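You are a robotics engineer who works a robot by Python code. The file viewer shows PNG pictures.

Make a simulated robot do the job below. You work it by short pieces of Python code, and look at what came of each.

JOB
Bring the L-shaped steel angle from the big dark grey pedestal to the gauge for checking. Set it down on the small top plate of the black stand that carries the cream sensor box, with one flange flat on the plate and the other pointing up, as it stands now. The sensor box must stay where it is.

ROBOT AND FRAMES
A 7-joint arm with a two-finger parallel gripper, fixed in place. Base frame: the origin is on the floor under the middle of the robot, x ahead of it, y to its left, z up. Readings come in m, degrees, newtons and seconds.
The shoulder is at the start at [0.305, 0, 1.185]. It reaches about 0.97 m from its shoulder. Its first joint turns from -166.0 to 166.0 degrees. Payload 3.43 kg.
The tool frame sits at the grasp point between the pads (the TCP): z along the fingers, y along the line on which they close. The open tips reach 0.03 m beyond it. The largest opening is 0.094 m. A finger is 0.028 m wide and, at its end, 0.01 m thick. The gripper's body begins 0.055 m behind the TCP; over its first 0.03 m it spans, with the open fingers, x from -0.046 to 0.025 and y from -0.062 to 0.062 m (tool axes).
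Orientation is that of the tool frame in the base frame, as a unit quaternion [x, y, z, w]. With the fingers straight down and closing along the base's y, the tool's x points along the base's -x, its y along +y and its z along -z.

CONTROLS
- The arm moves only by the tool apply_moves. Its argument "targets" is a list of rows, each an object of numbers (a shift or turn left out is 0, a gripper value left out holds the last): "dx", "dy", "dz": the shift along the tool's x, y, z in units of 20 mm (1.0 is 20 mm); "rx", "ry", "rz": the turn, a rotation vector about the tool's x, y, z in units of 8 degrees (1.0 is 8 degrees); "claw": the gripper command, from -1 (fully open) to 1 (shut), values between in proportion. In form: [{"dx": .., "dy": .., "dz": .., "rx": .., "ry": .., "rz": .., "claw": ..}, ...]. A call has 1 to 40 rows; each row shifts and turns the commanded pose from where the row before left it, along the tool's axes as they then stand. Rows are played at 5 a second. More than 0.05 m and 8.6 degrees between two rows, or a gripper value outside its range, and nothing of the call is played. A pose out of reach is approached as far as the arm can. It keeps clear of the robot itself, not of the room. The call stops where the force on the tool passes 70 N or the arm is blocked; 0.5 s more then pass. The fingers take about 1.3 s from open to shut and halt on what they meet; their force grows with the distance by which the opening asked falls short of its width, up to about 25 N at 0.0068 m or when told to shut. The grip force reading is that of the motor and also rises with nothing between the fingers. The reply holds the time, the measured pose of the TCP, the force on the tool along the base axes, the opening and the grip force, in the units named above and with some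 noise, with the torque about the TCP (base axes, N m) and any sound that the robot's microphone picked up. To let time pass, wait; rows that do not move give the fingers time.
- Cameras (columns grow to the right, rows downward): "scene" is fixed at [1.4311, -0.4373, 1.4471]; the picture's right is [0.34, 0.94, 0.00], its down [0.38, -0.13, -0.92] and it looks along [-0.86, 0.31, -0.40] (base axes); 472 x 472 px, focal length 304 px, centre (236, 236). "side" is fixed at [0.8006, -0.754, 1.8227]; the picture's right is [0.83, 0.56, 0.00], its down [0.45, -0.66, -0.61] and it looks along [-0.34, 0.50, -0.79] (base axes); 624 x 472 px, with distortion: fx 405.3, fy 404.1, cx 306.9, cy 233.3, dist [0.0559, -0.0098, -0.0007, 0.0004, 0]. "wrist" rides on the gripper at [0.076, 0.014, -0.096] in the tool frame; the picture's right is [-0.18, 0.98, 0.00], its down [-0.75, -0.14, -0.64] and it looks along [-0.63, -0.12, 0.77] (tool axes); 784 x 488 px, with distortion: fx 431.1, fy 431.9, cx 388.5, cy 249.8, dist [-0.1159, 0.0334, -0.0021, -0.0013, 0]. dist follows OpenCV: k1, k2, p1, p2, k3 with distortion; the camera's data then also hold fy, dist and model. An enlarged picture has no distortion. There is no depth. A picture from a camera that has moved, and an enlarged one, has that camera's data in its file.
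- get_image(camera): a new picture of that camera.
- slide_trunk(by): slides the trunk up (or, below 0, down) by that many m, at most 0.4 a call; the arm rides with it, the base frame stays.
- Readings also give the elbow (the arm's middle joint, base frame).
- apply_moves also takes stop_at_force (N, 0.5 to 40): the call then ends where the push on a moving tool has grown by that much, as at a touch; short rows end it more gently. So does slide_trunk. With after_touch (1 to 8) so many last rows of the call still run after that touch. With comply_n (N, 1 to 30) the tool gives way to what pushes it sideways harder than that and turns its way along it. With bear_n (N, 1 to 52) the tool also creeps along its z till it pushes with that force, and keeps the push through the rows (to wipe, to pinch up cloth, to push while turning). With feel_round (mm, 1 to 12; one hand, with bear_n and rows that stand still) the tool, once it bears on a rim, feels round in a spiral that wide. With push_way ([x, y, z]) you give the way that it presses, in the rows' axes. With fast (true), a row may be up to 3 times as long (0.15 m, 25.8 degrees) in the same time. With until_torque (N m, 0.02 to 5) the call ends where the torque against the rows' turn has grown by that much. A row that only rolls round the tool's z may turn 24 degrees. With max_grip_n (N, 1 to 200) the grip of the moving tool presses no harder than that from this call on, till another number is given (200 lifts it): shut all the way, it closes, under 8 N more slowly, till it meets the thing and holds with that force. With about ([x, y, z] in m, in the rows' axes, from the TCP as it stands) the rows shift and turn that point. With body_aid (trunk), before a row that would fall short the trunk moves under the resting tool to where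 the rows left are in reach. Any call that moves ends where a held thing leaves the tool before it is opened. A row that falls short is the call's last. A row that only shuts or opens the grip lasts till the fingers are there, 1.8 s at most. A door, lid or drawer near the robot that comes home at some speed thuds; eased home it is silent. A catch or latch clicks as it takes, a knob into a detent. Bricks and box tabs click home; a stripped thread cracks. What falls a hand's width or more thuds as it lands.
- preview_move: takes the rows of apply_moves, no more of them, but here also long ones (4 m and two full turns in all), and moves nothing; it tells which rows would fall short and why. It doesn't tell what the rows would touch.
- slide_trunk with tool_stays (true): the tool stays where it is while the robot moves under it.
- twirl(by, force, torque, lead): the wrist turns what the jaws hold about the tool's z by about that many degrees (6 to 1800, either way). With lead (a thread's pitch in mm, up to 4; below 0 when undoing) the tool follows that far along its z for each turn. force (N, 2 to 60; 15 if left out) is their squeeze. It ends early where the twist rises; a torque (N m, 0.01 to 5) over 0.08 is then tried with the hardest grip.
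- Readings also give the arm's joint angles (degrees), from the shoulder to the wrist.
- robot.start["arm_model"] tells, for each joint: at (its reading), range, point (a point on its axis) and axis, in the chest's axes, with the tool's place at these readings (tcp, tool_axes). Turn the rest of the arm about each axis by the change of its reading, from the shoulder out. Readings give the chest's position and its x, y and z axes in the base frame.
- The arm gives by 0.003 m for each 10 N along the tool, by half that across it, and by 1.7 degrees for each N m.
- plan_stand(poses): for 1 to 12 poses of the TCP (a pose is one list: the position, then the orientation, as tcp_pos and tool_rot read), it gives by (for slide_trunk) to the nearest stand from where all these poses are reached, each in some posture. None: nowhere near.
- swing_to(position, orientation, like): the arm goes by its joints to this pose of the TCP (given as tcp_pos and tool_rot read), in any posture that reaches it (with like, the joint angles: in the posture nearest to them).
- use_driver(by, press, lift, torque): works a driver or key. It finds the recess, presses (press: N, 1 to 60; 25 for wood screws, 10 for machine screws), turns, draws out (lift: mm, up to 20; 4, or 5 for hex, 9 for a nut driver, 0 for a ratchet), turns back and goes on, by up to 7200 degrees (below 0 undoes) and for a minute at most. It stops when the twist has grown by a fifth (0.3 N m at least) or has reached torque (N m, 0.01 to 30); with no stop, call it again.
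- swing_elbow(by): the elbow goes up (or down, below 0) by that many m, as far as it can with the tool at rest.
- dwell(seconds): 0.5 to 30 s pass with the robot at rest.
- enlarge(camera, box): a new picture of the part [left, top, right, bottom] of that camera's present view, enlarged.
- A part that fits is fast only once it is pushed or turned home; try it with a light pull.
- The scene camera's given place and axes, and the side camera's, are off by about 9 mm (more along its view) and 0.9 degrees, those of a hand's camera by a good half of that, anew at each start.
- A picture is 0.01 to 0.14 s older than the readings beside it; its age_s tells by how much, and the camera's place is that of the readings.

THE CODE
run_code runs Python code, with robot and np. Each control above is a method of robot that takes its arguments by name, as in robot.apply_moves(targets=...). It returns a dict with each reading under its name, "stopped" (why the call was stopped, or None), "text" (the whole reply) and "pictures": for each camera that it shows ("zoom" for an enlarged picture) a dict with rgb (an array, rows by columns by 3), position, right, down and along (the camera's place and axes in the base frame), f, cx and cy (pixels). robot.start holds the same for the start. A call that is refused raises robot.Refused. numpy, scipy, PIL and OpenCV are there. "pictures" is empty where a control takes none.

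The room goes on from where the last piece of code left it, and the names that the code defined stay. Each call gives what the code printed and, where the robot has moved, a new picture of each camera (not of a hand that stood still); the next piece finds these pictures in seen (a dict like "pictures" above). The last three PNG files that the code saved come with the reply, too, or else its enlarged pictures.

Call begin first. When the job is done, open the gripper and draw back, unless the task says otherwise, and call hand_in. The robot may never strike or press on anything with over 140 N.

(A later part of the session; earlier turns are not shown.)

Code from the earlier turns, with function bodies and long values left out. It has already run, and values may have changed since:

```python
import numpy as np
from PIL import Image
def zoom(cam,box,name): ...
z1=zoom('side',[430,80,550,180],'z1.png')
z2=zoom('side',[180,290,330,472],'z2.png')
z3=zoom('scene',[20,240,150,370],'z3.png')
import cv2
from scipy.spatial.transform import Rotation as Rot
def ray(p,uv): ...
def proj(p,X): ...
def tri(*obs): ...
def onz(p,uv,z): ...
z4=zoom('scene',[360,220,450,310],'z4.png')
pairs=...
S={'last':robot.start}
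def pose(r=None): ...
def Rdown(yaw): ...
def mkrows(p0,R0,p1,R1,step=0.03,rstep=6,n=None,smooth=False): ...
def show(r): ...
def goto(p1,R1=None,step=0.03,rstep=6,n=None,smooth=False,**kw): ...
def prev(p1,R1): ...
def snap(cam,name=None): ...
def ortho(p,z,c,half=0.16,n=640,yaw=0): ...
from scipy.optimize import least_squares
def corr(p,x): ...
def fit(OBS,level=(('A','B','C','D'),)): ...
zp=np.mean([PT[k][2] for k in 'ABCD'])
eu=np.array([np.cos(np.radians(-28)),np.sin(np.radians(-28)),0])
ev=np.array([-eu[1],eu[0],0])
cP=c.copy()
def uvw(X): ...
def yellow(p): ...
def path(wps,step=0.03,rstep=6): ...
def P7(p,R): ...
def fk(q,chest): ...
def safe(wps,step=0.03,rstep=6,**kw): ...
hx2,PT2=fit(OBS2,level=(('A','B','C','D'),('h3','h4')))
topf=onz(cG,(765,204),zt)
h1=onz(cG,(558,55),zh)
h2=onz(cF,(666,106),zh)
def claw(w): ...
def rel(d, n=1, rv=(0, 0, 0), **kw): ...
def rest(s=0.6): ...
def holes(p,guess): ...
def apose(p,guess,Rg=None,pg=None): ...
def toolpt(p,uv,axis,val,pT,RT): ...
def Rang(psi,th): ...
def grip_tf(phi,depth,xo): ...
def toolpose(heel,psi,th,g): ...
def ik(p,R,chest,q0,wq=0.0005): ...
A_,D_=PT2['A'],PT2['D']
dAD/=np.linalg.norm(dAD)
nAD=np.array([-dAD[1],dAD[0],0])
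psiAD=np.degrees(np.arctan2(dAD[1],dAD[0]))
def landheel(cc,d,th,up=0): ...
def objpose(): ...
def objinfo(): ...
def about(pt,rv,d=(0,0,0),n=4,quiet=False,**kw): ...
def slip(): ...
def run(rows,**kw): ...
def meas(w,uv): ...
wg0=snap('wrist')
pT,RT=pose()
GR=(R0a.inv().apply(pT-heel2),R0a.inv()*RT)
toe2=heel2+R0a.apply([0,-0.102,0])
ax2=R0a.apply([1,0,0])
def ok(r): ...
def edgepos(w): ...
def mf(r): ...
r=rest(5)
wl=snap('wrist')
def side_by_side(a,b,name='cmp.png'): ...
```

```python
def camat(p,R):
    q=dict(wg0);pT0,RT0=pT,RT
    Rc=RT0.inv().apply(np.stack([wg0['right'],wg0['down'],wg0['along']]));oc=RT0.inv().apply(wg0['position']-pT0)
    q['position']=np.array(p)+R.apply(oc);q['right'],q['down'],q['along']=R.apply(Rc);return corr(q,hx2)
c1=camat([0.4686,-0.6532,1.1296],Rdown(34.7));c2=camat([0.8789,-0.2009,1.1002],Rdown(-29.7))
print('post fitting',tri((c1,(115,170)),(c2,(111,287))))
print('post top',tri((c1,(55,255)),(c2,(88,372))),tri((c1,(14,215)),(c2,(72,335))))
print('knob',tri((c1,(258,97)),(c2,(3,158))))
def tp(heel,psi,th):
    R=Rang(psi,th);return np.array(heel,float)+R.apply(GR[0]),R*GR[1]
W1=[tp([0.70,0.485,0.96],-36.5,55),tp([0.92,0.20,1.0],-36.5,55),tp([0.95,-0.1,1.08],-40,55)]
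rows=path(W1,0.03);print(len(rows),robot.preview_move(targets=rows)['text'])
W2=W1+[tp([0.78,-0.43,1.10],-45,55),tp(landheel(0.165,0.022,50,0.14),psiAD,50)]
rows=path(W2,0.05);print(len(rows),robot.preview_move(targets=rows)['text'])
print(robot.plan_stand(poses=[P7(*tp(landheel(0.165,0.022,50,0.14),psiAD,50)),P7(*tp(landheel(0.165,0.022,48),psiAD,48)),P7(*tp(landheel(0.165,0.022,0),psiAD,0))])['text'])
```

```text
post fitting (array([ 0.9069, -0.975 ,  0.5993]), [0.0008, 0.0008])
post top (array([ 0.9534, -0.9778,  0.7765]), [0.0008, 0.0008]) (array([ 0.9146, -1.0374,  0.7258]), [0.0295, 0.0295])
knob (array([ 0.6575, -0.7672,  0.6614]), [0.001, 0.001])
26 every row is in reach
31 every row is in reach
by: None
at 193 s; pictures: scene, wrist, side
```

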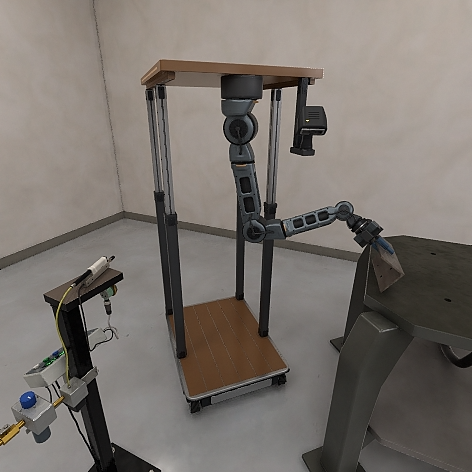

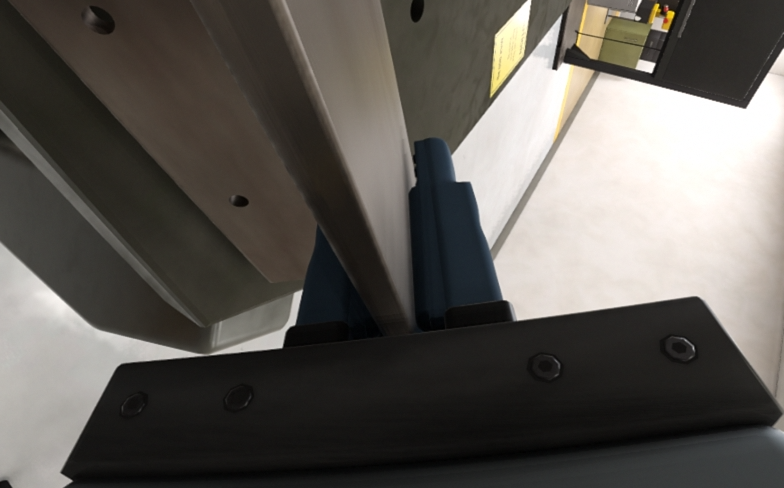

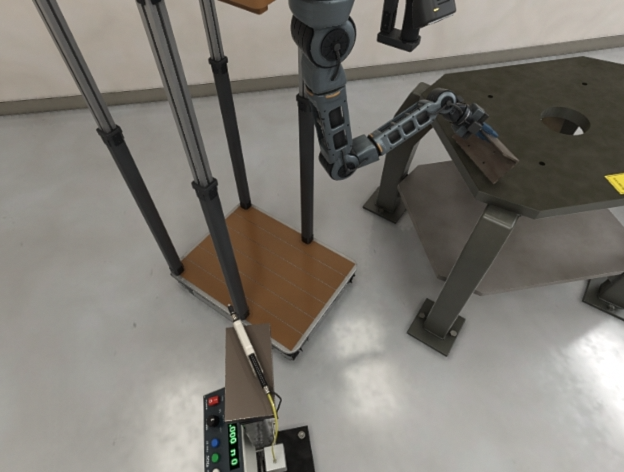

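```python
for th,up in ((50,0.14),(48,0.0),(45,0),(42,0),(30,0),(0,0)):
    P=tp(landheel(0.165,0.022,th,up),psiAD,th)
    print(th,up,robot.plan_stand(poses=[P7(*P)])['text'],ik(*P,np.array([0.3065,0,1.2]),np.array([60,80,60,50,-60,-90,-60.])))
W3=W2+[tp(landheel(0.165,0.022,48,0.0),psiAD,48),tp(landheel(0.165,0.022,24,0.0),psiAD,24),tp(landheel(0.165,0.022,0,0.0),psiAD,0)]
rows=path(W3,0.06,12);print(len(rows),robot.preview_move(targets=rows)['text'])
```

```text
50 0.14 by: None (array([  71.,   98.,  101.,   36.,  -56., -115.,  -37.]), 0.0, array([ 0.3998, -0.3898,  1.25  ]), array([ 0.3396, -0.7439,  1.2593]))
48 0.0 by: None (array([  69.,   84.,   89.,   37.,  -41., -111.,  -43.]), 0.0, array([ 0.4101, -0.3877,  1.1577]), array([ 0.3445, -0.7396,  1.1256]))
45 0 by: None (array([  67.,   84.,   88.,   42.,  -43., -111.,  -45.]), 0.0, array([ 0.4284, -0.3826,  1.16  ]), array([ 0.352 , -0.7328,  1.1348]))
42 0 by: None (array([  64.,   84.,   87.,   46.,  -44., -111.,  -47.]), 0.0, array([ 0.4449, -0.377 ,  1.1615]), array([ 0.36  , -0.7257,  1.1434]))
30 0 by: -0.2 (array([  55.,   83.,   82.,   59.,  -48., -109.,  -53.]), 0.0, array([ 0.5002, -0.3513,  1.1596]), array([ 0.3946, -0.6946,  1.172 ]))
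0 0 by: -0.1 (array([ 38.,  75.,  69.,  79., -52., -97., -60.]), 0.0, array([ 0.5898, -0.2711,  1.1077]), array([ 0.4937, -0.6057,  1.1968]))
36 would fall short: row 29, 30 (row 29: the arm is stretched; short by 0.011 m and 0.0 degrees; another posture of the arm reaches the last pose; with body_aid the robot looks for a place from which the rows are in reach)
at 193 s; pictures: scene, wrist, side
```

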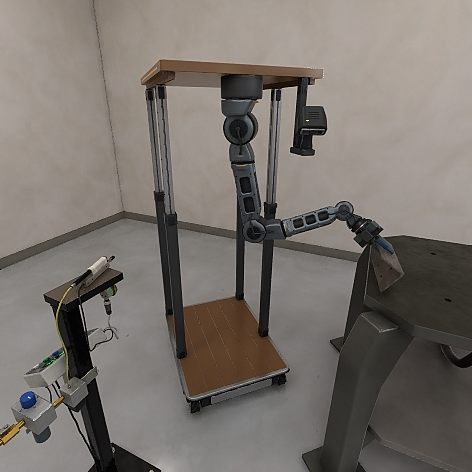

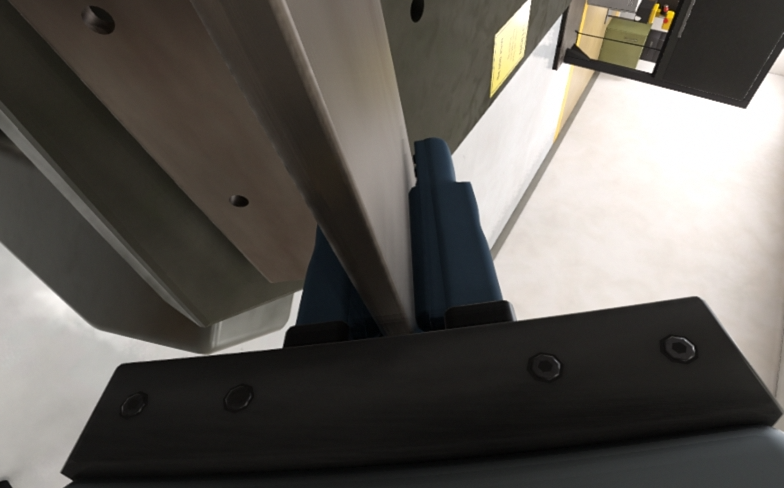

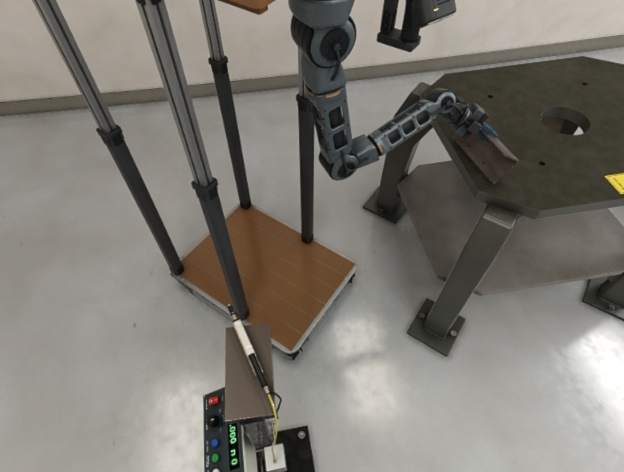

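```python
def carry(P,n=None,**kw):
    p0,R0=pose()
    if n is None: n=int(min(40,max(6,np.linalg.norm(P[0]-p0)/0.007,np.degrees((R0.inv()*P[1]).magnitude())/0.8)))
    rows=mkrows(p0,R0,P[0],P[1],n=n,smooth=True)
    t=robot.preview_move(targets=rows)['text']
    if 'every row' not in t: print('NOT RUN',t);return None
    r=run(rows,**kw);objinfo();return r
for P in W1:
    r=carry(P)
    if r is None or not ok(r): break
r=rest(1);print(mf(r))
side_by_side(wg0,snap('wrist'))
```

```text
t 195.2 pos [0.6717 0.4367 0.998 ] rot(vs down) [ 56.6 -11.3 -53.3] F [-0.4, 0.7, -24.2] M [-0.35, 0.04, 0.02] w 0.0107 gf 25.5 stop None
   q [-57.8, 5.8, -0.7, 113.0, -26.4, -67.4, 104.2] elbow [0.349, 0.0681, 0.9713] trunk [-0.485, 0.005]
   heel [0.7009 0.486  0.9607] toe [0.6661 0.4391 0.8771] psi,pitch,theta [-36.6  -0.1  55. ]
t 203.4 pos [0.8922 0.1501 1.0372] rot(vs down) [ 56.7 -11.4 -53.3] F [0.7, -0.2, -24.0] M [-0.4, 0.05, -0.02] w 0.0107 gf 24.5 stop None
   q [-26.1, 12.5, 20.0, 112.1, 17.7, -70.6, 54.1] elbow [0.4204, 0.0406, 0.9818] trunk [-0.485, 0.005]
   heel [0.9215 0.1994 0.9999] toe [0.8868 0.1524 0.9163] psi,pitch,theta [-36.6  -0.2  55.1]
t 212.1 pos [ 0.9163 -0.1472  1.1169] rot(vs down) [ 56.5 -10.7 -56.3] F [-0.4, 0.2, -24.4] M [-0.33, 0.08, 0.03] w 0.0107 gf 25.1 stop None
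   q [1.5, 29.6, 32.7, 104.8, 32.7, -96.5, 29.4] elbow [0.5328, -0.0244, 1.0353] trunk [-0.485, 0.005]
   heel [ 0.9478 -0.0992  1.0797] toe [ 0.91   -0.1436  0.996 ] psi,pitch,theta [-39.6   0.5  55.1]
t 213.1 pos [ 0.9163 -0.1474  1.117 ] rot(vs down) [ 56.5 -10.7 -56.3] F [-0.2, 0.7, -23.4] M [-0.34, 0.08, 0.0] w 0.0107 gf 24.9 stop None
   q [1.5, 29.6, 32.7, 104.8, 32.7, -96.5, 29.4] elbow [0.5328, -0.0244, 1.0353] trunk [-0.485, 0.005]
[  0.     0.19 -24.46]
at 213 s; pictures: scene, wrist, side, cmp.png
```

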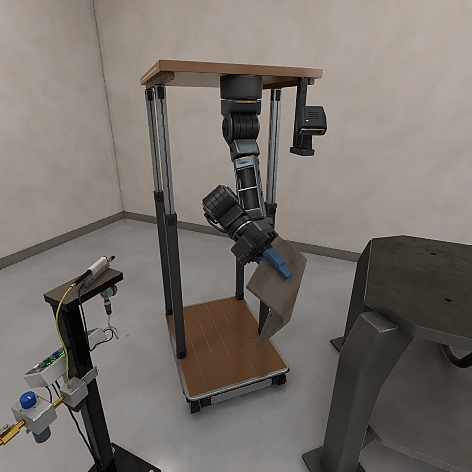

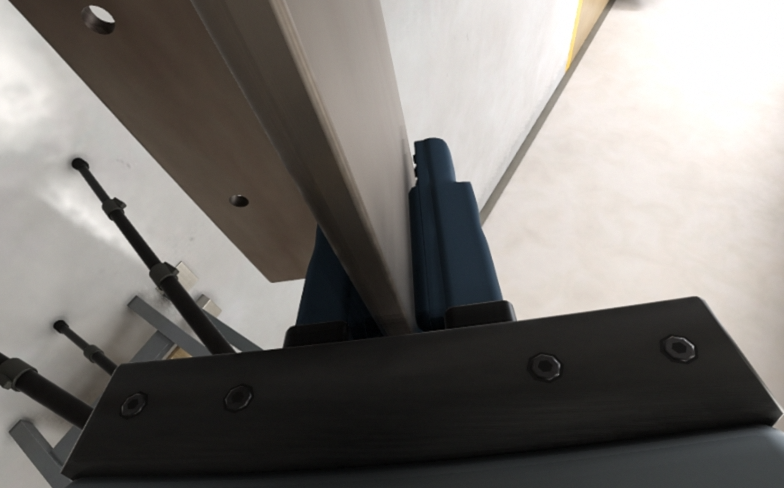

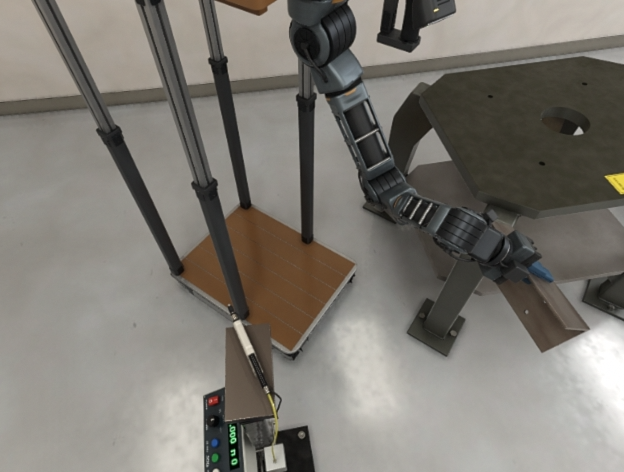

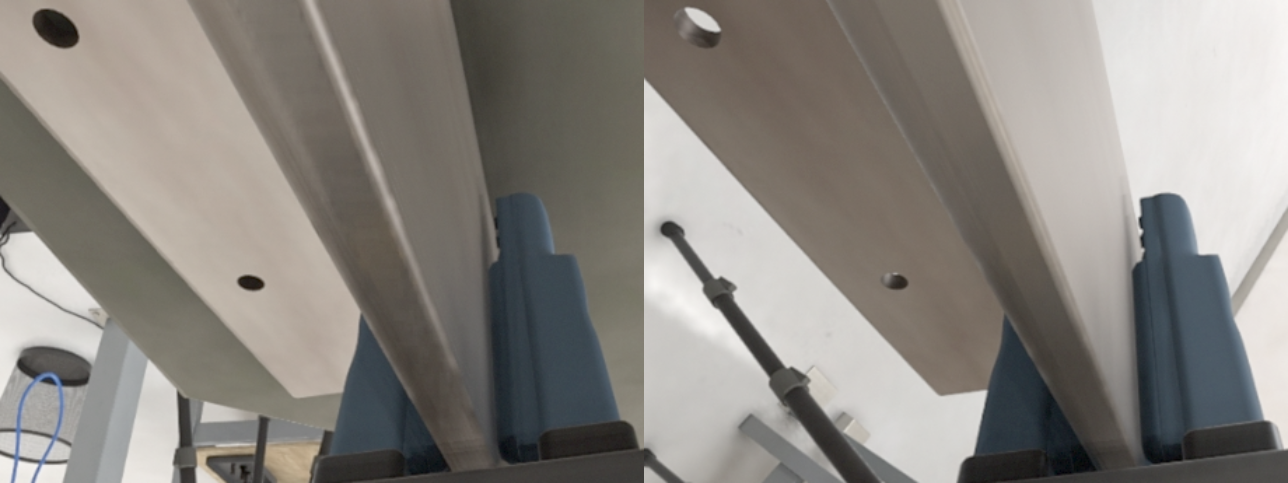

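```python
for by in (-0.015,-0.035,-0.04,-0.03):
    r=robot.slide_trunk(by=by,tool_stays=True);S['last']=r;show(r)
    if not ok(r): break
r=rest(0.6);print(r['chest position']);objinfo()
WL=[tp([0.78,-0.43,1.10],-45,55),tp(landheel(0.165,0.022,50,0.14),psiAD,50),tp(landheel(0.165,0.022,47,0.0),psiAD,47),tp(landheel(0.165,0.022,24,0.0),psiAD,24),tp(landheel(0.165,0.022,0,0.0),psiAD,0),tp(cP+0.045*eu-0.012*ev,-28,0)]
rows=path(WL,0.035,8);print(len(rows),robot.preview_move(targets=rows)['text'])
side_by_side(wg0,snap('wrist'))
```

```text
t 214.0 pos [ 0.9169 -0.1487  1.1175] rot(vs down) [ 56.5 -10.7 -56.3] F [-0.5, 0.2, -24.1] M [-0.36, 0.08, 0.0] w 0.0107 gf 24.8 stop None
   q [0.9, 31.1, 33.6, 105.4, 31.9, -98.2, 29.8] elbow [0.5413, -0.0245, 1.03] trunk [-0.47, 0.02]
t 215.2 pos [ 0.9168 -0.1484  1.1176] rot(vs down) [ 56.5 -10.7 -56.3] F [0.1, -0.3, -24.3] M [-0.34, 0.08, 0.02] w 0.0107 gf 24.6 stop None
   q [1.6, 34.4, 32.7, 107.0, 30.7, -102.2, 32.1] elbow [0.5607, -0.0283, 1.008] trunk [-0.435, 0.055]
t 216.6 pos [ 0.9169 -0.1485  1.1173] rot(vs down) [ 56.5 -10.7 -56.3] F [-0.3, -0.3, -23.6] M [-0.35, 0.1, -0.01] w 0.0107 gf 24.9 stop None
   q [2.5, 38.5, 31.6, 108.2, 29.5, -106.5, 34.5] elbow [0.5835, -0.0326, 0.9871] trunk [-0.395, 0.095]
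t 217.8 pos [ 0.9176 -0.1476  1.1179] rot(vs down) [ 56.6 -11.1 -56.4] F [0.2, 0.7, -24.9] M [-0.35, 0.07, 0.03] w 0.0107 gf 25.5 stop None
   q [3.0, 41.6, 30.8, 108.8, 28.6, -109.3, 35.9] elbow [0.5965, -0.0362, 0.9746] trunk [-0.365, 0.125]
t 218.4 pos [ 0.9176 -0.1476  1.1176] rot(vs down) [ 56.6 -11.1 -56.4] F [0.0, 0.6, -24.9] M [-0.35, 0.09, 0.02] w 0.0107 gf 25.1 stop None
   q [3.0, 41.6, 30.8, 108.8, 28.7, -109.3, 35.9] elbow [0.5959, -0.0363, 0.9727] trunk [-0.365, 0.125]
[0.3082, -0.0011, 1.2508]
   heel [ 0.9493 -0.0998  1.0804] toe [ 0.9119 -0.1445  0.9967] psi,pitch,theta [-39.7   0.2  55.1]
35 every row is in reach
at 218 s; pictures: scene, wrist, side, cmp.png
```

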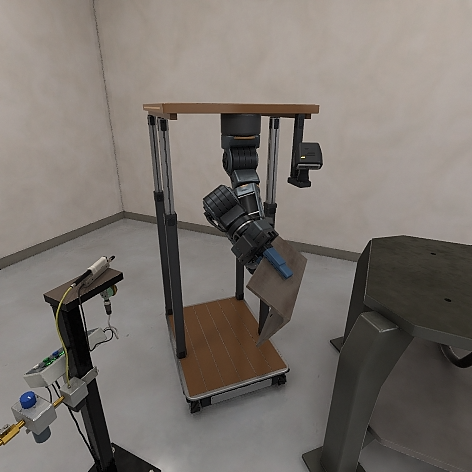

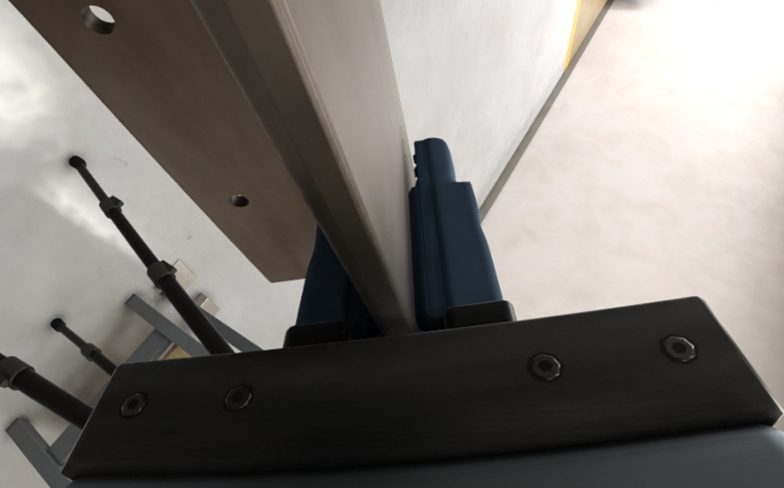

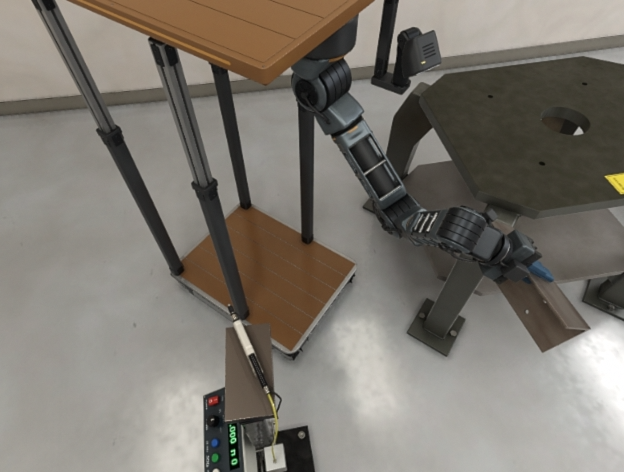

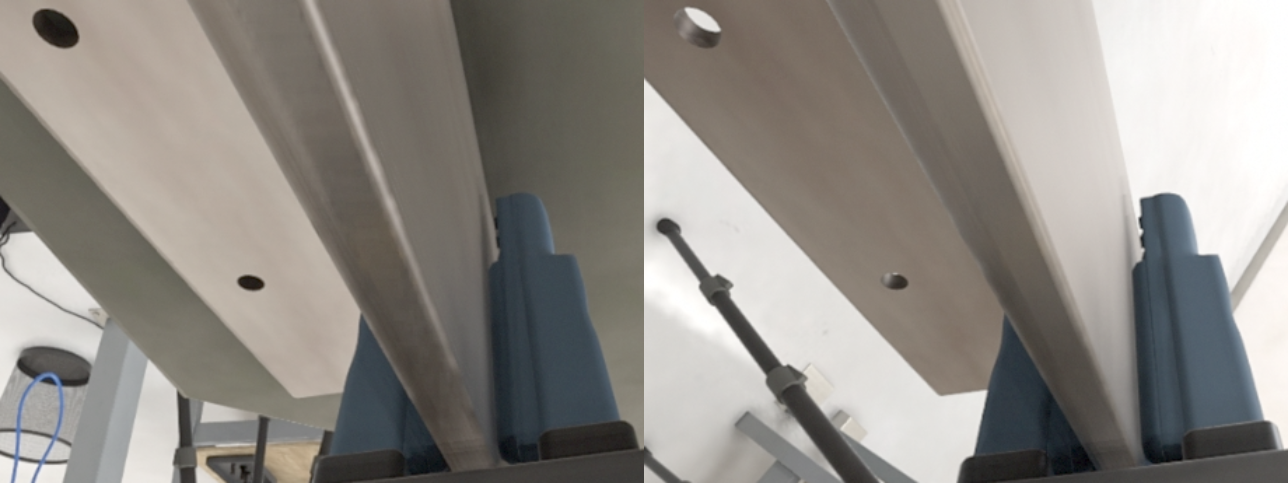

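```python
r=carry(tp([0.85,-0.31,1.105],-43,55))
if r and ok(r):
    for by in (0.03,0.04,0.05):
        r=robot.swing_elbow(by=by);S['last']=r;show(r)
        if not ok(r) or r['elbow'][2]>1.15: break
r=rest(0.6);objinfo()
rows=path(WL,0.035,8);print(len(rows),robot.preview_move(targets=rows)['text'])
side_by_side(wg0,snap('wrist'))
```

```text
t 225.3 pos [ 0.8141 -0.3564  1.1415] rot(vs down) [ 56.3 -11.2 -59.6] F [0.0, 0.1, -25.3] M [-0.36, 0.08, -0.03] w 0.0107 gf 24.5 stop None
   q [54.2, 44.4, -5.1, 100.2, 60.2, -105.1, 42.3] elbow [0.4862, -0.2507, 0.9887] trunk [-0.365, 0.125]
   heel [ 0.8484 -0.3106  1.104 ] toe [ 0.8082 -0.3535  1.0206] psi,pitch,theta [-43.    0.1  54.8]
t 226.7 pos [ 0.8138 -0.3568  1.1411] rot(vs down) [ 56.4 -11.2 -59.7] F [0.6, -0.6, -24.4] M [-0.37, 0.1, 0.02] w 0.0107 gf 24.6 stop None
   q [74.5, 49.5, -34.1, 100.2, 73.8, -88.9, 49.0] elbow [0.4136, -0.3071, 1.0162] trunk [-0.365, 0.125]
t 227.7 pos [ 0.8157 -0.3566  1.1418] rot(vs down) [ 56.5 -11.4 -59.7] F [-0.3, 0.4, -24.5] M [-0.34, 0.1, 0.0] w 0.0107 gf 24.8 stop None
   q [84.4, 56.9, -50.4, 100.3, 82.5, -77.1, 51.6] elbow [0.3698, -0.3475, 1.0507] trunk [-0.365, 0.125]
t 228.6 pos [ 0.8156 -0.3567  1.142 ] rot(vs down) [ 56.3 -11.3 -59.8] F [0.5, 0.9, -23.7] M [-0.34, 0.12, 0.05] w 0.0107 gf 25.2 stop None
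   q [90.6, 65.1, -62.8, 100.3, 90.2, -66.2, 52.4] elbow [0.3353, -0.3735, 1.0968] trunk [-0.365, 0.125]
t 229.2 pos [ 0.8145 -0.3581  1.1426] rot(vs down) [ 56.4 -11.4 -59.7] F [-0.2, 0.2, -24.8] M [-0.34, 0.12, -0.02] w 0.0107 gf 25.0 stop None
   q [90.6, 65.1, -62.7, 100.3, 90.2, -66.2, 52.3] elbow [0.3353, -0.3735, 1.0968] trunk [-0.365, 0.125]
   heel [ 0.849  -0.3125  1.105 ] toe [ 0.8089 -0.3556  1.0217] psi,pitch,theta [-43.1  -0.1  54.8]
28 every row is in reach
at 229 s; pictures: scene, wrist, side, cmp.png
```

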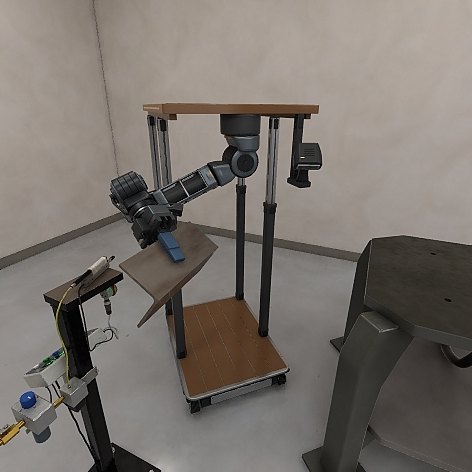

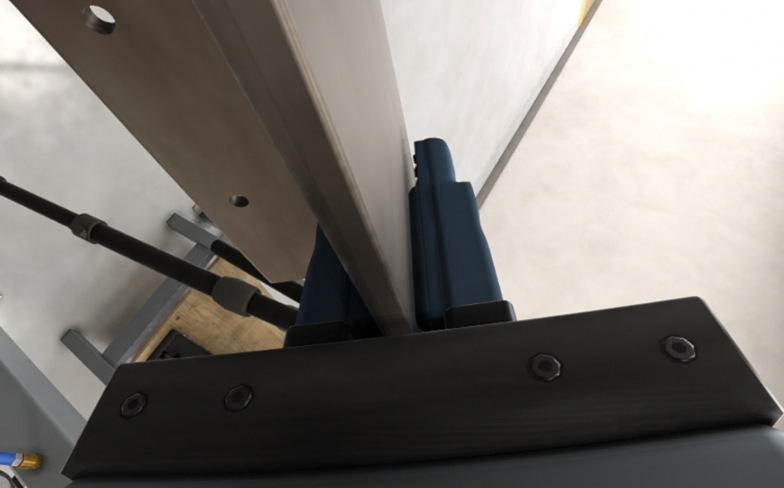

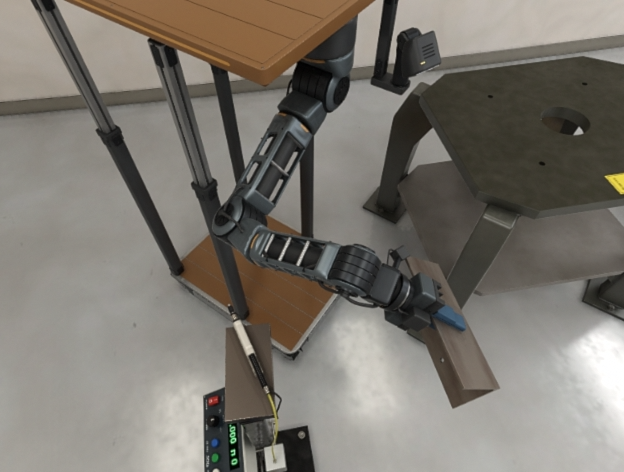

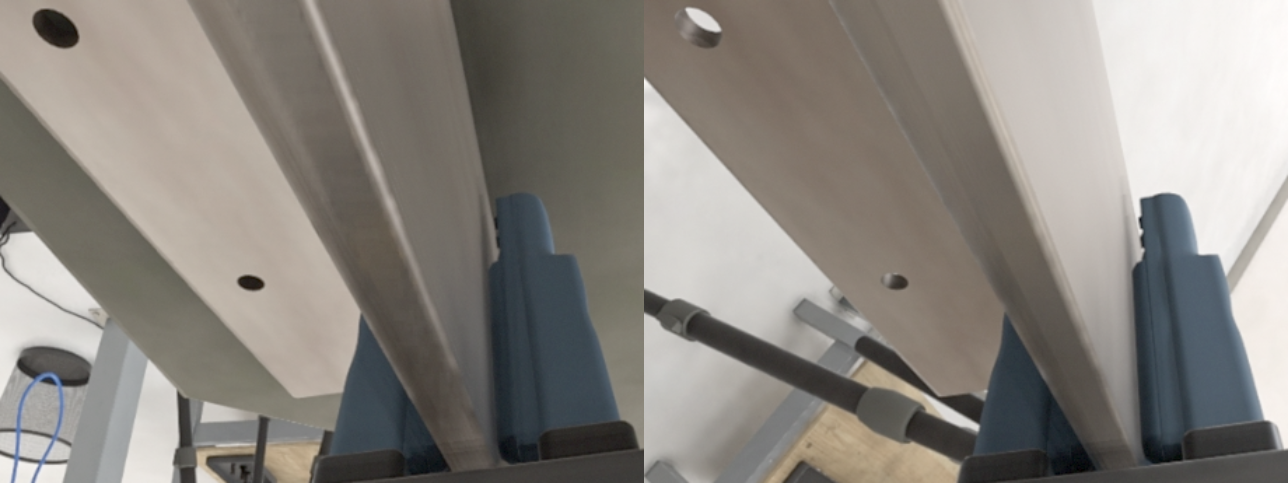

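```python
r=carry(tp([0.72,-0.50,1.11],-46,55))
if r and ok(r):
    r=carry(tp(landheel(0.165,0.020,53,0.15),psiAD,53))
r=rest(0.8);objinfo();print(landheel(0.165,0.020,53,0.15))
side_by_side(wg0,snap('wrist'))
zN=zoom('side',[130,280,330,472],'zN.png')
zO=zoom('scene',[0,170,160,330],'zO.png')
```

```text
t 235.9 pos [ 0.6827 -0.5429  1.1469] rot(vs down) [ 56.7 -11.4 -62.8] F [-0.1, -0.4, -23.8] M [-0.36, 0.14, -0.01] w 0.0107 gf 24.7 stop None
   q [100.2, 67.6, -55.5, 79.3, 103.1, -79.0, 27.9] elbow [0.2706, -0.3802, 1.1183] trunk [-0.365, 0.125]
   heel [ 0.7197 -0.4991  1.1096] toe [ 0.6779 -0.5397  1.026 ] psi,pitch,theta [-46.1  -0.2  55.1]
t 243.9 pos [ 0.4913 -0.698   1.1403] rot(vs down) [ 54.8 -11.3 -64.3] F [0.7, 0.0, -24.9] M [-0.3, 0.06, 0.01] w 0.0107 gf 25.3 stop None
   q [100.9, 80.1, -50.4, 35.5, 107.7, -98.3, -3.8] elbow [0.2545, -0.4014, 1.2012] trunk [-0.365, 0.125]
   heel [ 0.5286 -0.6559  1.1013] toe [ 0.4829 -0.6963  1.0195] psi,pitch,theta [-48.    0.4  53.3]
t 244.7 pos [ 0.4914 -0.6982  1.1405] rot(vs down) [ 54.8 -11.3 -64.3] F [-0.1, 0.1, -23.6] M [-0.34, 0.08, 0.02] w 0.0107 gf 25.0 stop None
   q [100.9, 80.2, -50.4, 35.4, 107.7, -98.3, -3.9] elbow [0.2572, -0.3991, 1.2014] trunk [-0.365, 0.125]
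   heel [ 0.5287 -0.6561  1.1015] toe [ 0.483  -0.6965  1.0197] psi,pitch,theta [-48.    0.4  53.3]
[ 0.5304 -0.659   1.1021]
at 245 s; pictures: scene, wrist, side, cmp.png, zN.png, zO.png
```

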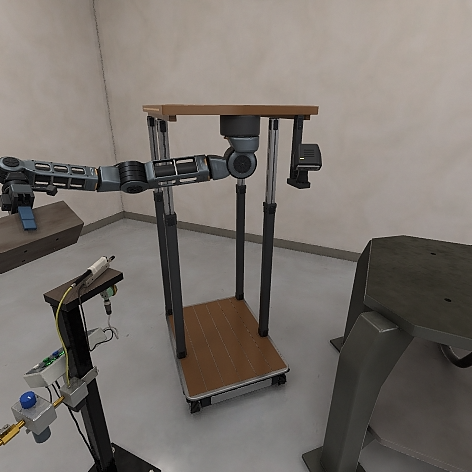

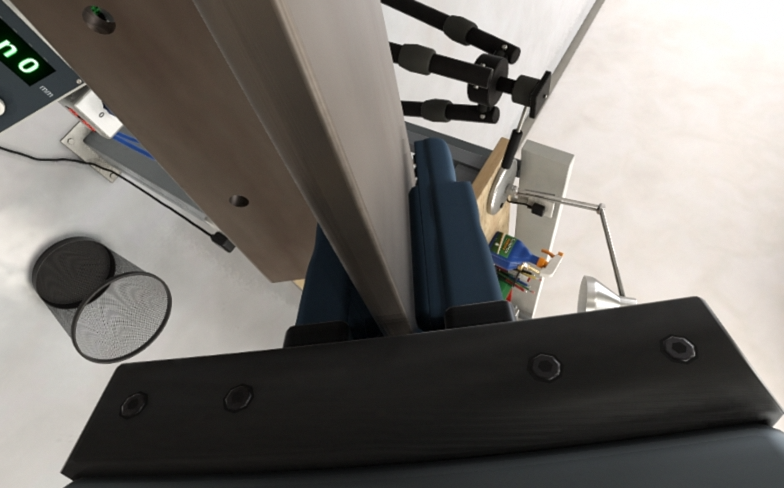

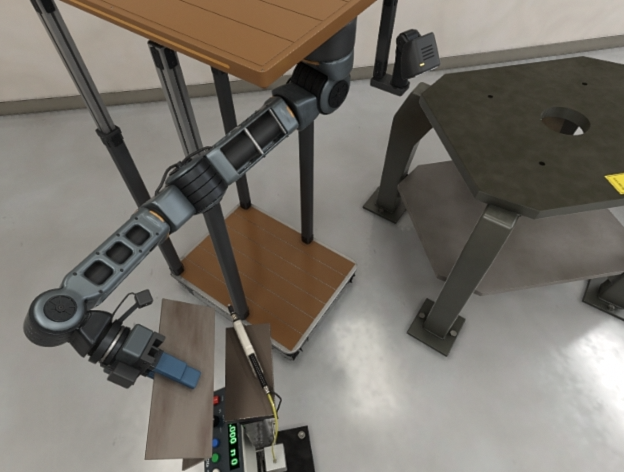

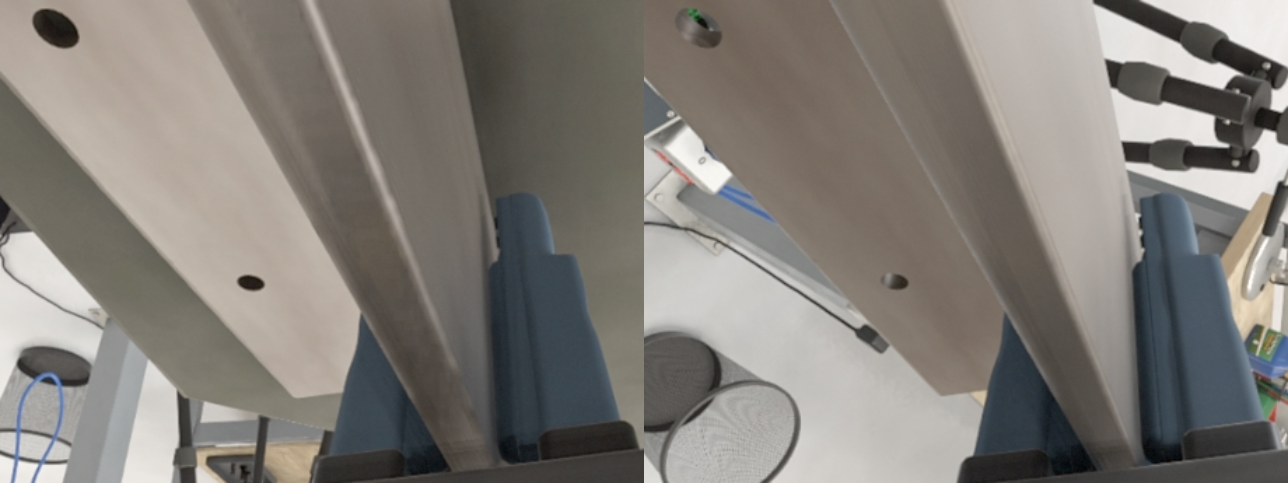

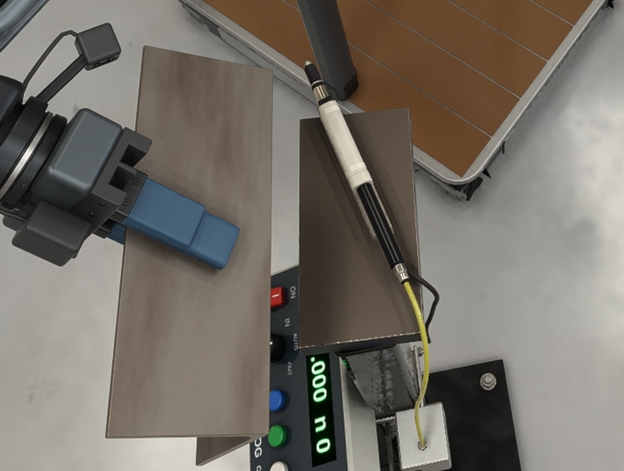

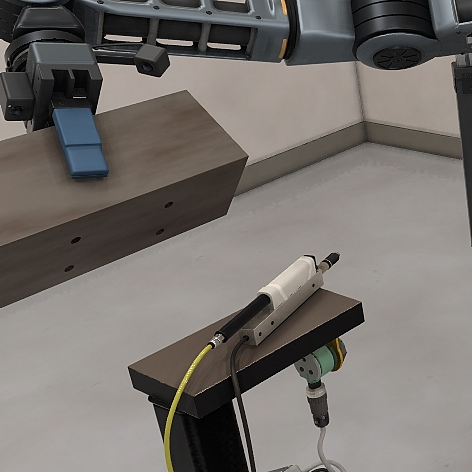

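```python
def camfit(obs):
    def f(x):
        return np.r_[np.concatenate([(proj(corr(p,x),X)[0]-uv)/1.5 for p,uv,X in obs]),x[:3]/0.012,x[3:]/np.radians(1)]
    s=least_squares(f,np.zeros(6),x_scale=0.01);print(s.x[:3],np.degrees(s.x[3:]),(s.fun[:-6]*1.5).round(1));return s.x
known={'h1':h1,'h2':h2,'h3':PT2['h3'],'h4':PT2['h4'],'top far':topf,'top near':PT2['topn']}
xs=camfit([(z2,(236,99),PT2['A']),(z2,(350,88),PT2['B']),(z2,(362,327),PT2['C']),(z2,(234,340),PT2['D'])]+[(z1,pairs[k][0],X) for k,X in known.items()])
xc=camfit([(z3,(373,118),PT2['B']),(z3,(164,235),PT2['C']),(z3,(85,197),PT2['D'])]+[(z4,pairs[k][1],X) for k,X in known.items()])
LA=0.1295
def overlay(p,x,name,h=None,Ro=None):
    if h is None:h,Ro=objpose()
    cp=corr(p,x);im=p['rgb'].copy()
    for s in (-LA,LA):
        for y,z in ((0,0),(-0.102,0),(0,0.102)):
            u=proj(cp,h+Ro.apply([s,y,z]))[0];cv2.circle(im,(int(round(u[0])),int(round(u[1]))),3,(255,0,0),1)
    for k in 'ABCD':
        u=proj(cp,PT2[k])[0];cv2.circle(im,(int(round(u[0])),int(round(u[1]))),3,(0,255,0),1)
    Image.fromarray(im).save(name)
def plateinfo():
    h,Ro=objpose();near=h+Ro.apply([-LA,0,0]);far=h+Ro.apply([LA,0,0])
    print('   heel c,g,h',np.array([(h-A_)@dAD,(h-A_)@nAD,h[2]-zp]),'near uvw',uvw(near),'far uvw',uvw(far),'edge in angle frame (y,z)',Ro.inv().apply(A_+0.165*dAD-h)[1:])
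r=carry(tp(landheel(0.168,0.020,48,0.035),psiAD,48))
r=rest(0.8);objinfo();plateinfo()
zN=zoom('side',[150,300,310,472],'zN.png');overlay(zN,xs,'zN.png')
zO=zoom('scene',[0,220,140,360],'zO.png');overlay(zO,xc,'zO.png')
```

```text
[ 0.0068 -0.0024 -0.0044] [-0.3711 -1.235  -0.042 ] [-1.5  1.9 -1.3 -0.3  1.9 -3.6  0.4  0.8 -1.5  0.7 -0.3  0.3 -1.6  2.  -0.1  1.7 -1.  -3.8  4.1  0.4]
[0.0146 0.0167 0.0057] [1.1762 0.3202 0.16  ] [-1.   0.5  1.9 -1.5 -0.4  1.2 -2.9  0.6 -0.5  0.5 -1.9  0.8 -1.3  0.7  2.2 -2.5  3.3 -0. ]
t 248.2 pos [ 0.4996 -0.6999  1.0298] rot(vs down) [ 49.8 -13.3 -63.7] F [0.4, -1.1, -24.0] M [-0.27, 0.04, 0.02] w 0.0107 gf 25.6 stop None
   q [100.7, 73.1, -53.9, 36.1, 102.0, -91.4, -11.4] elbow [0.2647, -0.3918, 1.1534] trunk [-0.365, 0.125]
   heel [ 0.5347 -0.6609  0.9859] toe [ 0.4838 -0.7063  0.9099] psi,pitch,theta [-48.4  -0.1  48.1]
t 249.0 pos [ 0.4995 -0.6999  1.03  ] rot(vs down) [ 49.8 -13.3 -63.7] F [-0.1, 0.4, -24.3] M [-0.26, 0.02, 0.0] w 0.0107 gf 24.9 stop None
   q [100.7, 73.1, -53.9, 36.1, 102.0, -91.4, -11.4] elbow [0.2647, -0.3918, 1.1534] trunk [-0.365, 0.125]
   heel [ 0.5346 -0.6609  0.9861] toe [ 0.4837 -0.7063  0.9101] psi,pitch,theta [-48.4  -0.1  48.1]
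   heel c,g,h [0.1692 0.0138 0.05  ] near uvw [-0.0693 -0.0133  0.0497] far uvw [ 0.1734 -0.1037  0.0503] edge in angle frame (y,z) [-0.0464 -0.023 ]
at 249 s; pictures: scene, wrist, side, zN.png, zO.png
```

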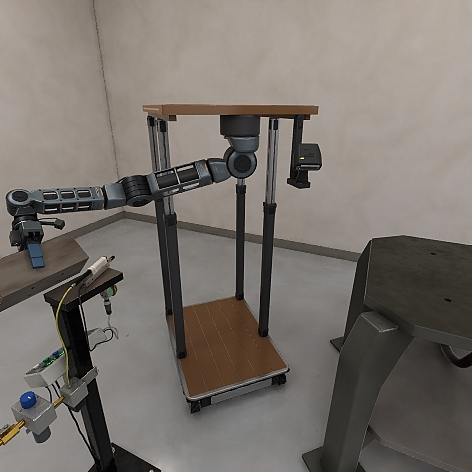

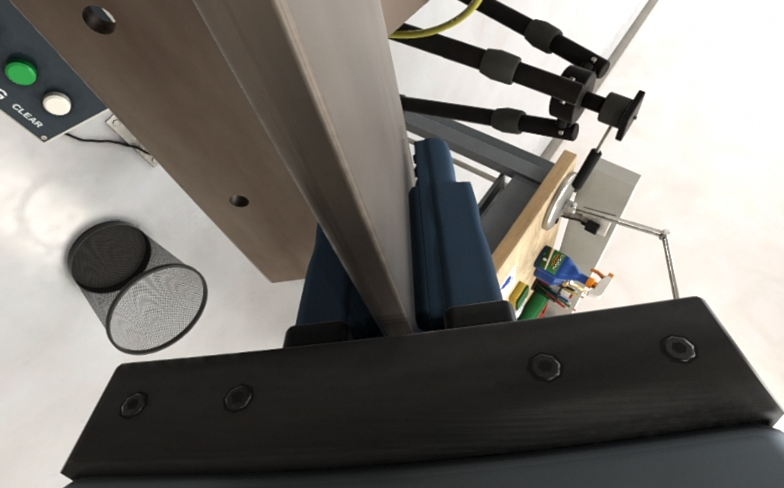

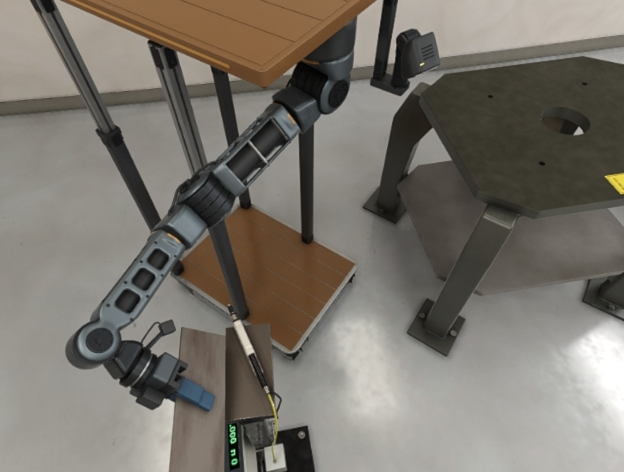

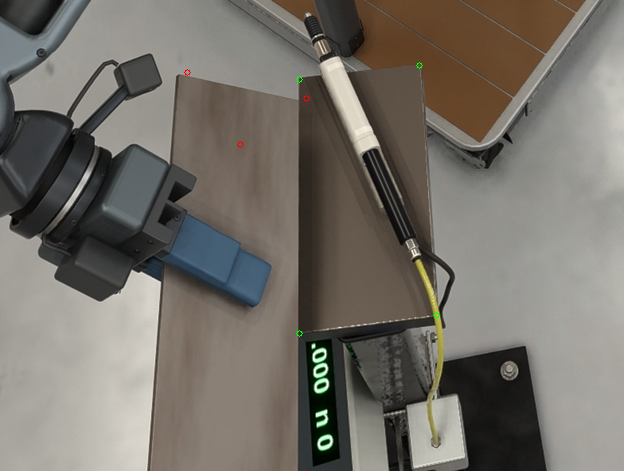

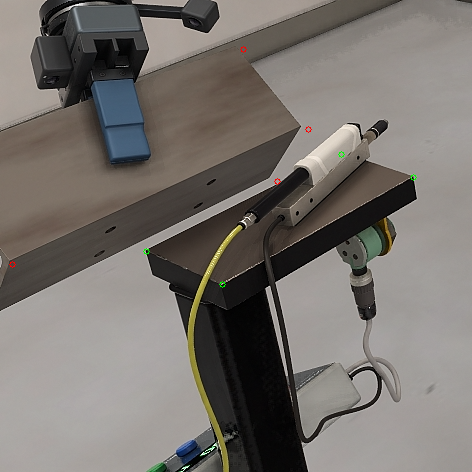

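```python
zP=zoom('side',[170,310,280,400],'zP.png')
zQ=zoom('scene',[0,225,100,325],'zQ.png')
```

```text
at 249 s; pictures: zP.png, zQ.png
```

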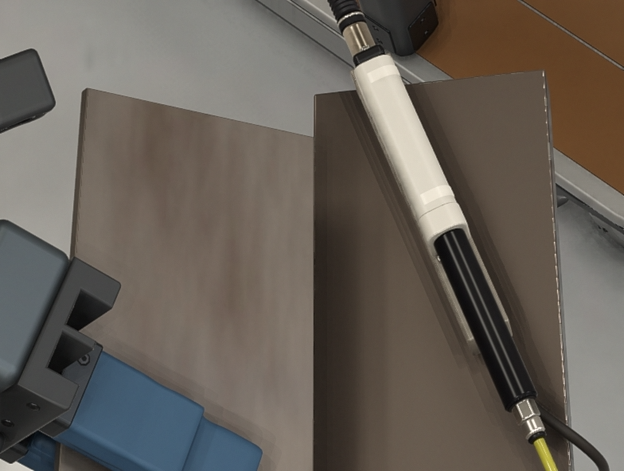

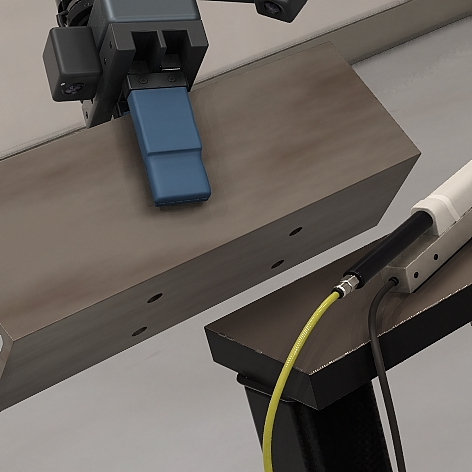

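```python
def objfit(obs):
    h,Ro=objpose()
    def f(x):
        R=Rot.from_rotvec(x[3:])*Ro
        return np.r_[np.concatenate([(proj(corr(p,xx),h+x[:3]+R.apply(X))[0]-uv)/2 for p,xx,uv,X in obs]),x[:3]/0.01,x[3:]/np.radians(1)]
    s=least_squares(f,np.zeros(6),x_scale=0.01)
    d=s.x[:3];print('offset',d,'along,n,z',np.array([d@dAD,d@nAD,d[2]]),'rot',np.degrees(s.x[3:]).round(2),'res',(s.fun[:-6]*2).round(1))
    return s.x
for k,p,xx,u in (('A',zP,xs,(315,95)),('B',zP,xs,(544,70)),('D',zQ,xc,(205,327)),('C',zQ,xc,(309,375))):
    print(k,proj(corr(p,xx),PT2[k])[0]-u)
ex=objfit([(zP,xs,(87,88),[-LA,0,0.101]),(zP,xs,(313,138),[-LA,0,0]),
(zQ,xc,(421,153),[-LA,0,0]),(zQ,xc,(331,42),[-LA,0,0.101]),(zQ,xc,(13,341),[LA,0,0]),(zQ,xc,(376,226),[-LA,-0.102,0]),
(zQ,xc,(296,231),[-0.0456,-0.0355,0]),(zQ,xc,(277,264),[-0.0456,-0.081,0]),(zQ,xc,(154,298),[0.0456,-0.0355,0]),(zQ,xc,(139,331),[0.0456,-0.081,0])])
```

```text
A [-1.22    2.8967]
B [-1.8766  1.356 ]
D [-0.5596  1.4614]
C [ 1.0425 -0.6671]
offset [-0.0019 -0.0035  0.0029] along,n,z [ 0.0013 -0.0037  0.0029] rot [-0.53  0.27  1.11] res [ 0.7  1.5 -1.2 -2.5  2.1 -0.6  0.8 -0.4 -1.5  0.1  1.1 -0.  -0.7  0.3 -0.5  0.8  0.2 -0.2 -1.1  1.1]
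at 249 s; pictures: none, as the robot has not moved
```

```python
def applyfit(x):
    global GR
    h,Ro=objpose();p,R=pose();h2=h+x[:3];R2=Rot.from_rotvec(x[3:])*Ro
    GR=(R2.inv().apply(p-h2),R2.inv()*R)
GR_orig=GR
r=rest(1.0)
hh,Ro=objpose();Wt=24.4
print('gravity moment pred',np.cross(hh+Ro.apply([-0.002,-0.0277,0.0277])-pose()[0],[0,0,-Wt]),r['moment'])
COMt=pose()[1].inv().apply(hh+Ro.apply([-0.002,-0.0277,0.0277])-pose()[0])
applyfit(ex)
def contact(r):
    p,R=pose(r);h,Ro=objpose()
    F=mf(r)+[0,0,Wt];M=np.array(r['moment'])-np.cross(R.apply(COMt),[0,0,-Wt])
    Fo=Ro.inv().apply(F);Mo=Ro.inv().apply(M+np.cross(p-h,F))
    print('   contact F(angle frame)',Fo.round(1),'M about heel',Mo.round(2),'at x,y',(np.array([-Mo[1],Mo[0]])/Fo[2]).round(3) if Fo[2]>2.5 else None)
    return Fo,Mo
th=47
hL=landheel(0.168,0.022,th)+Rang(psiAD,th).apply([0,0,0.008])
r=carry(tp(hL,psiAD,th),n=14,stop_at_force=6);r=rest(0.8);objinfo();plateinfo();contact(r)
```

```text
t 250.0 pos [ 0.5001 -0.7012  1.0308] rot(vs down) [ 49.6 -13.7 -63.5] F [-0.9, -0.5, -25.4] M [-0.27, 0.03, -0.01] w 0.0107 gf 25.5 stop None
   q [100.9, 73.0, -54.0, 36.6, 101.8, -91.2, -11.3] elbow [0.2645, -0.3918, 1.1528] trunk [-0.365, 0.125]
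gravity moment pred [-0.3452  0.1068  0.    ] [-0.27, 0.03, -0.01]
t 253.3 pos [ 0.4955 -0.6978  0.9984] rot(vs down) [ 49.  -12.7 -64. ] F [-0.2, 0.2, -24.4] M [-0.24, 0.03, 0.0] w 0.0107 gf 24.8 stop None
   q [101.3, 70.8, -55.0, 36.6, 100.9, -89.9, -12.3] elbow [0.2578, -0.3868, 1.1303] trunk [-0.365, 0.125]
   heel [ 0.5282 -0.6625  0.9568] toe [ 0.4763 -0.7089  0.8823] psi,pitch,theta [-47.8   0.4  47. ]
t 254.1 pos [ 0.4956 -0.6978  0.9985] rot(vs down) [ 49.  -12.7 -64. ] F [-0.2, 0.7, -24.4] M [-0.25, 0.03, 0.01] w 0.0107 gf 24.8 stop None
   q [101.3, 70.8, -55.0, 36.6, 100.9, -89.9, -12.3] elbow [0.2578, -0.3868, 1.1303] trunk [-0.365, 0.125]
   heel [ 0.5283 -0.6625  0.9569] toe [ 0.4764 -0.7089  0.8824] psi,pitch,theta [-47.8   0.4  47. ]
   heel c,g,h [0.1662 0.0082 0.0209] near uvw [-0.0745 -0.0189  0.0218] far uvw [ 0.1692 -0.1067  0.02  ] edge in angle frame (y,z) [-0.0208 -0.0083]
   contact F(angle frame) [-0.2  0.3 -0.1] M about heel [ 0.1   0.02 -0.02] at x,y None
at 254 s; pictures: scene, wrist, side
```

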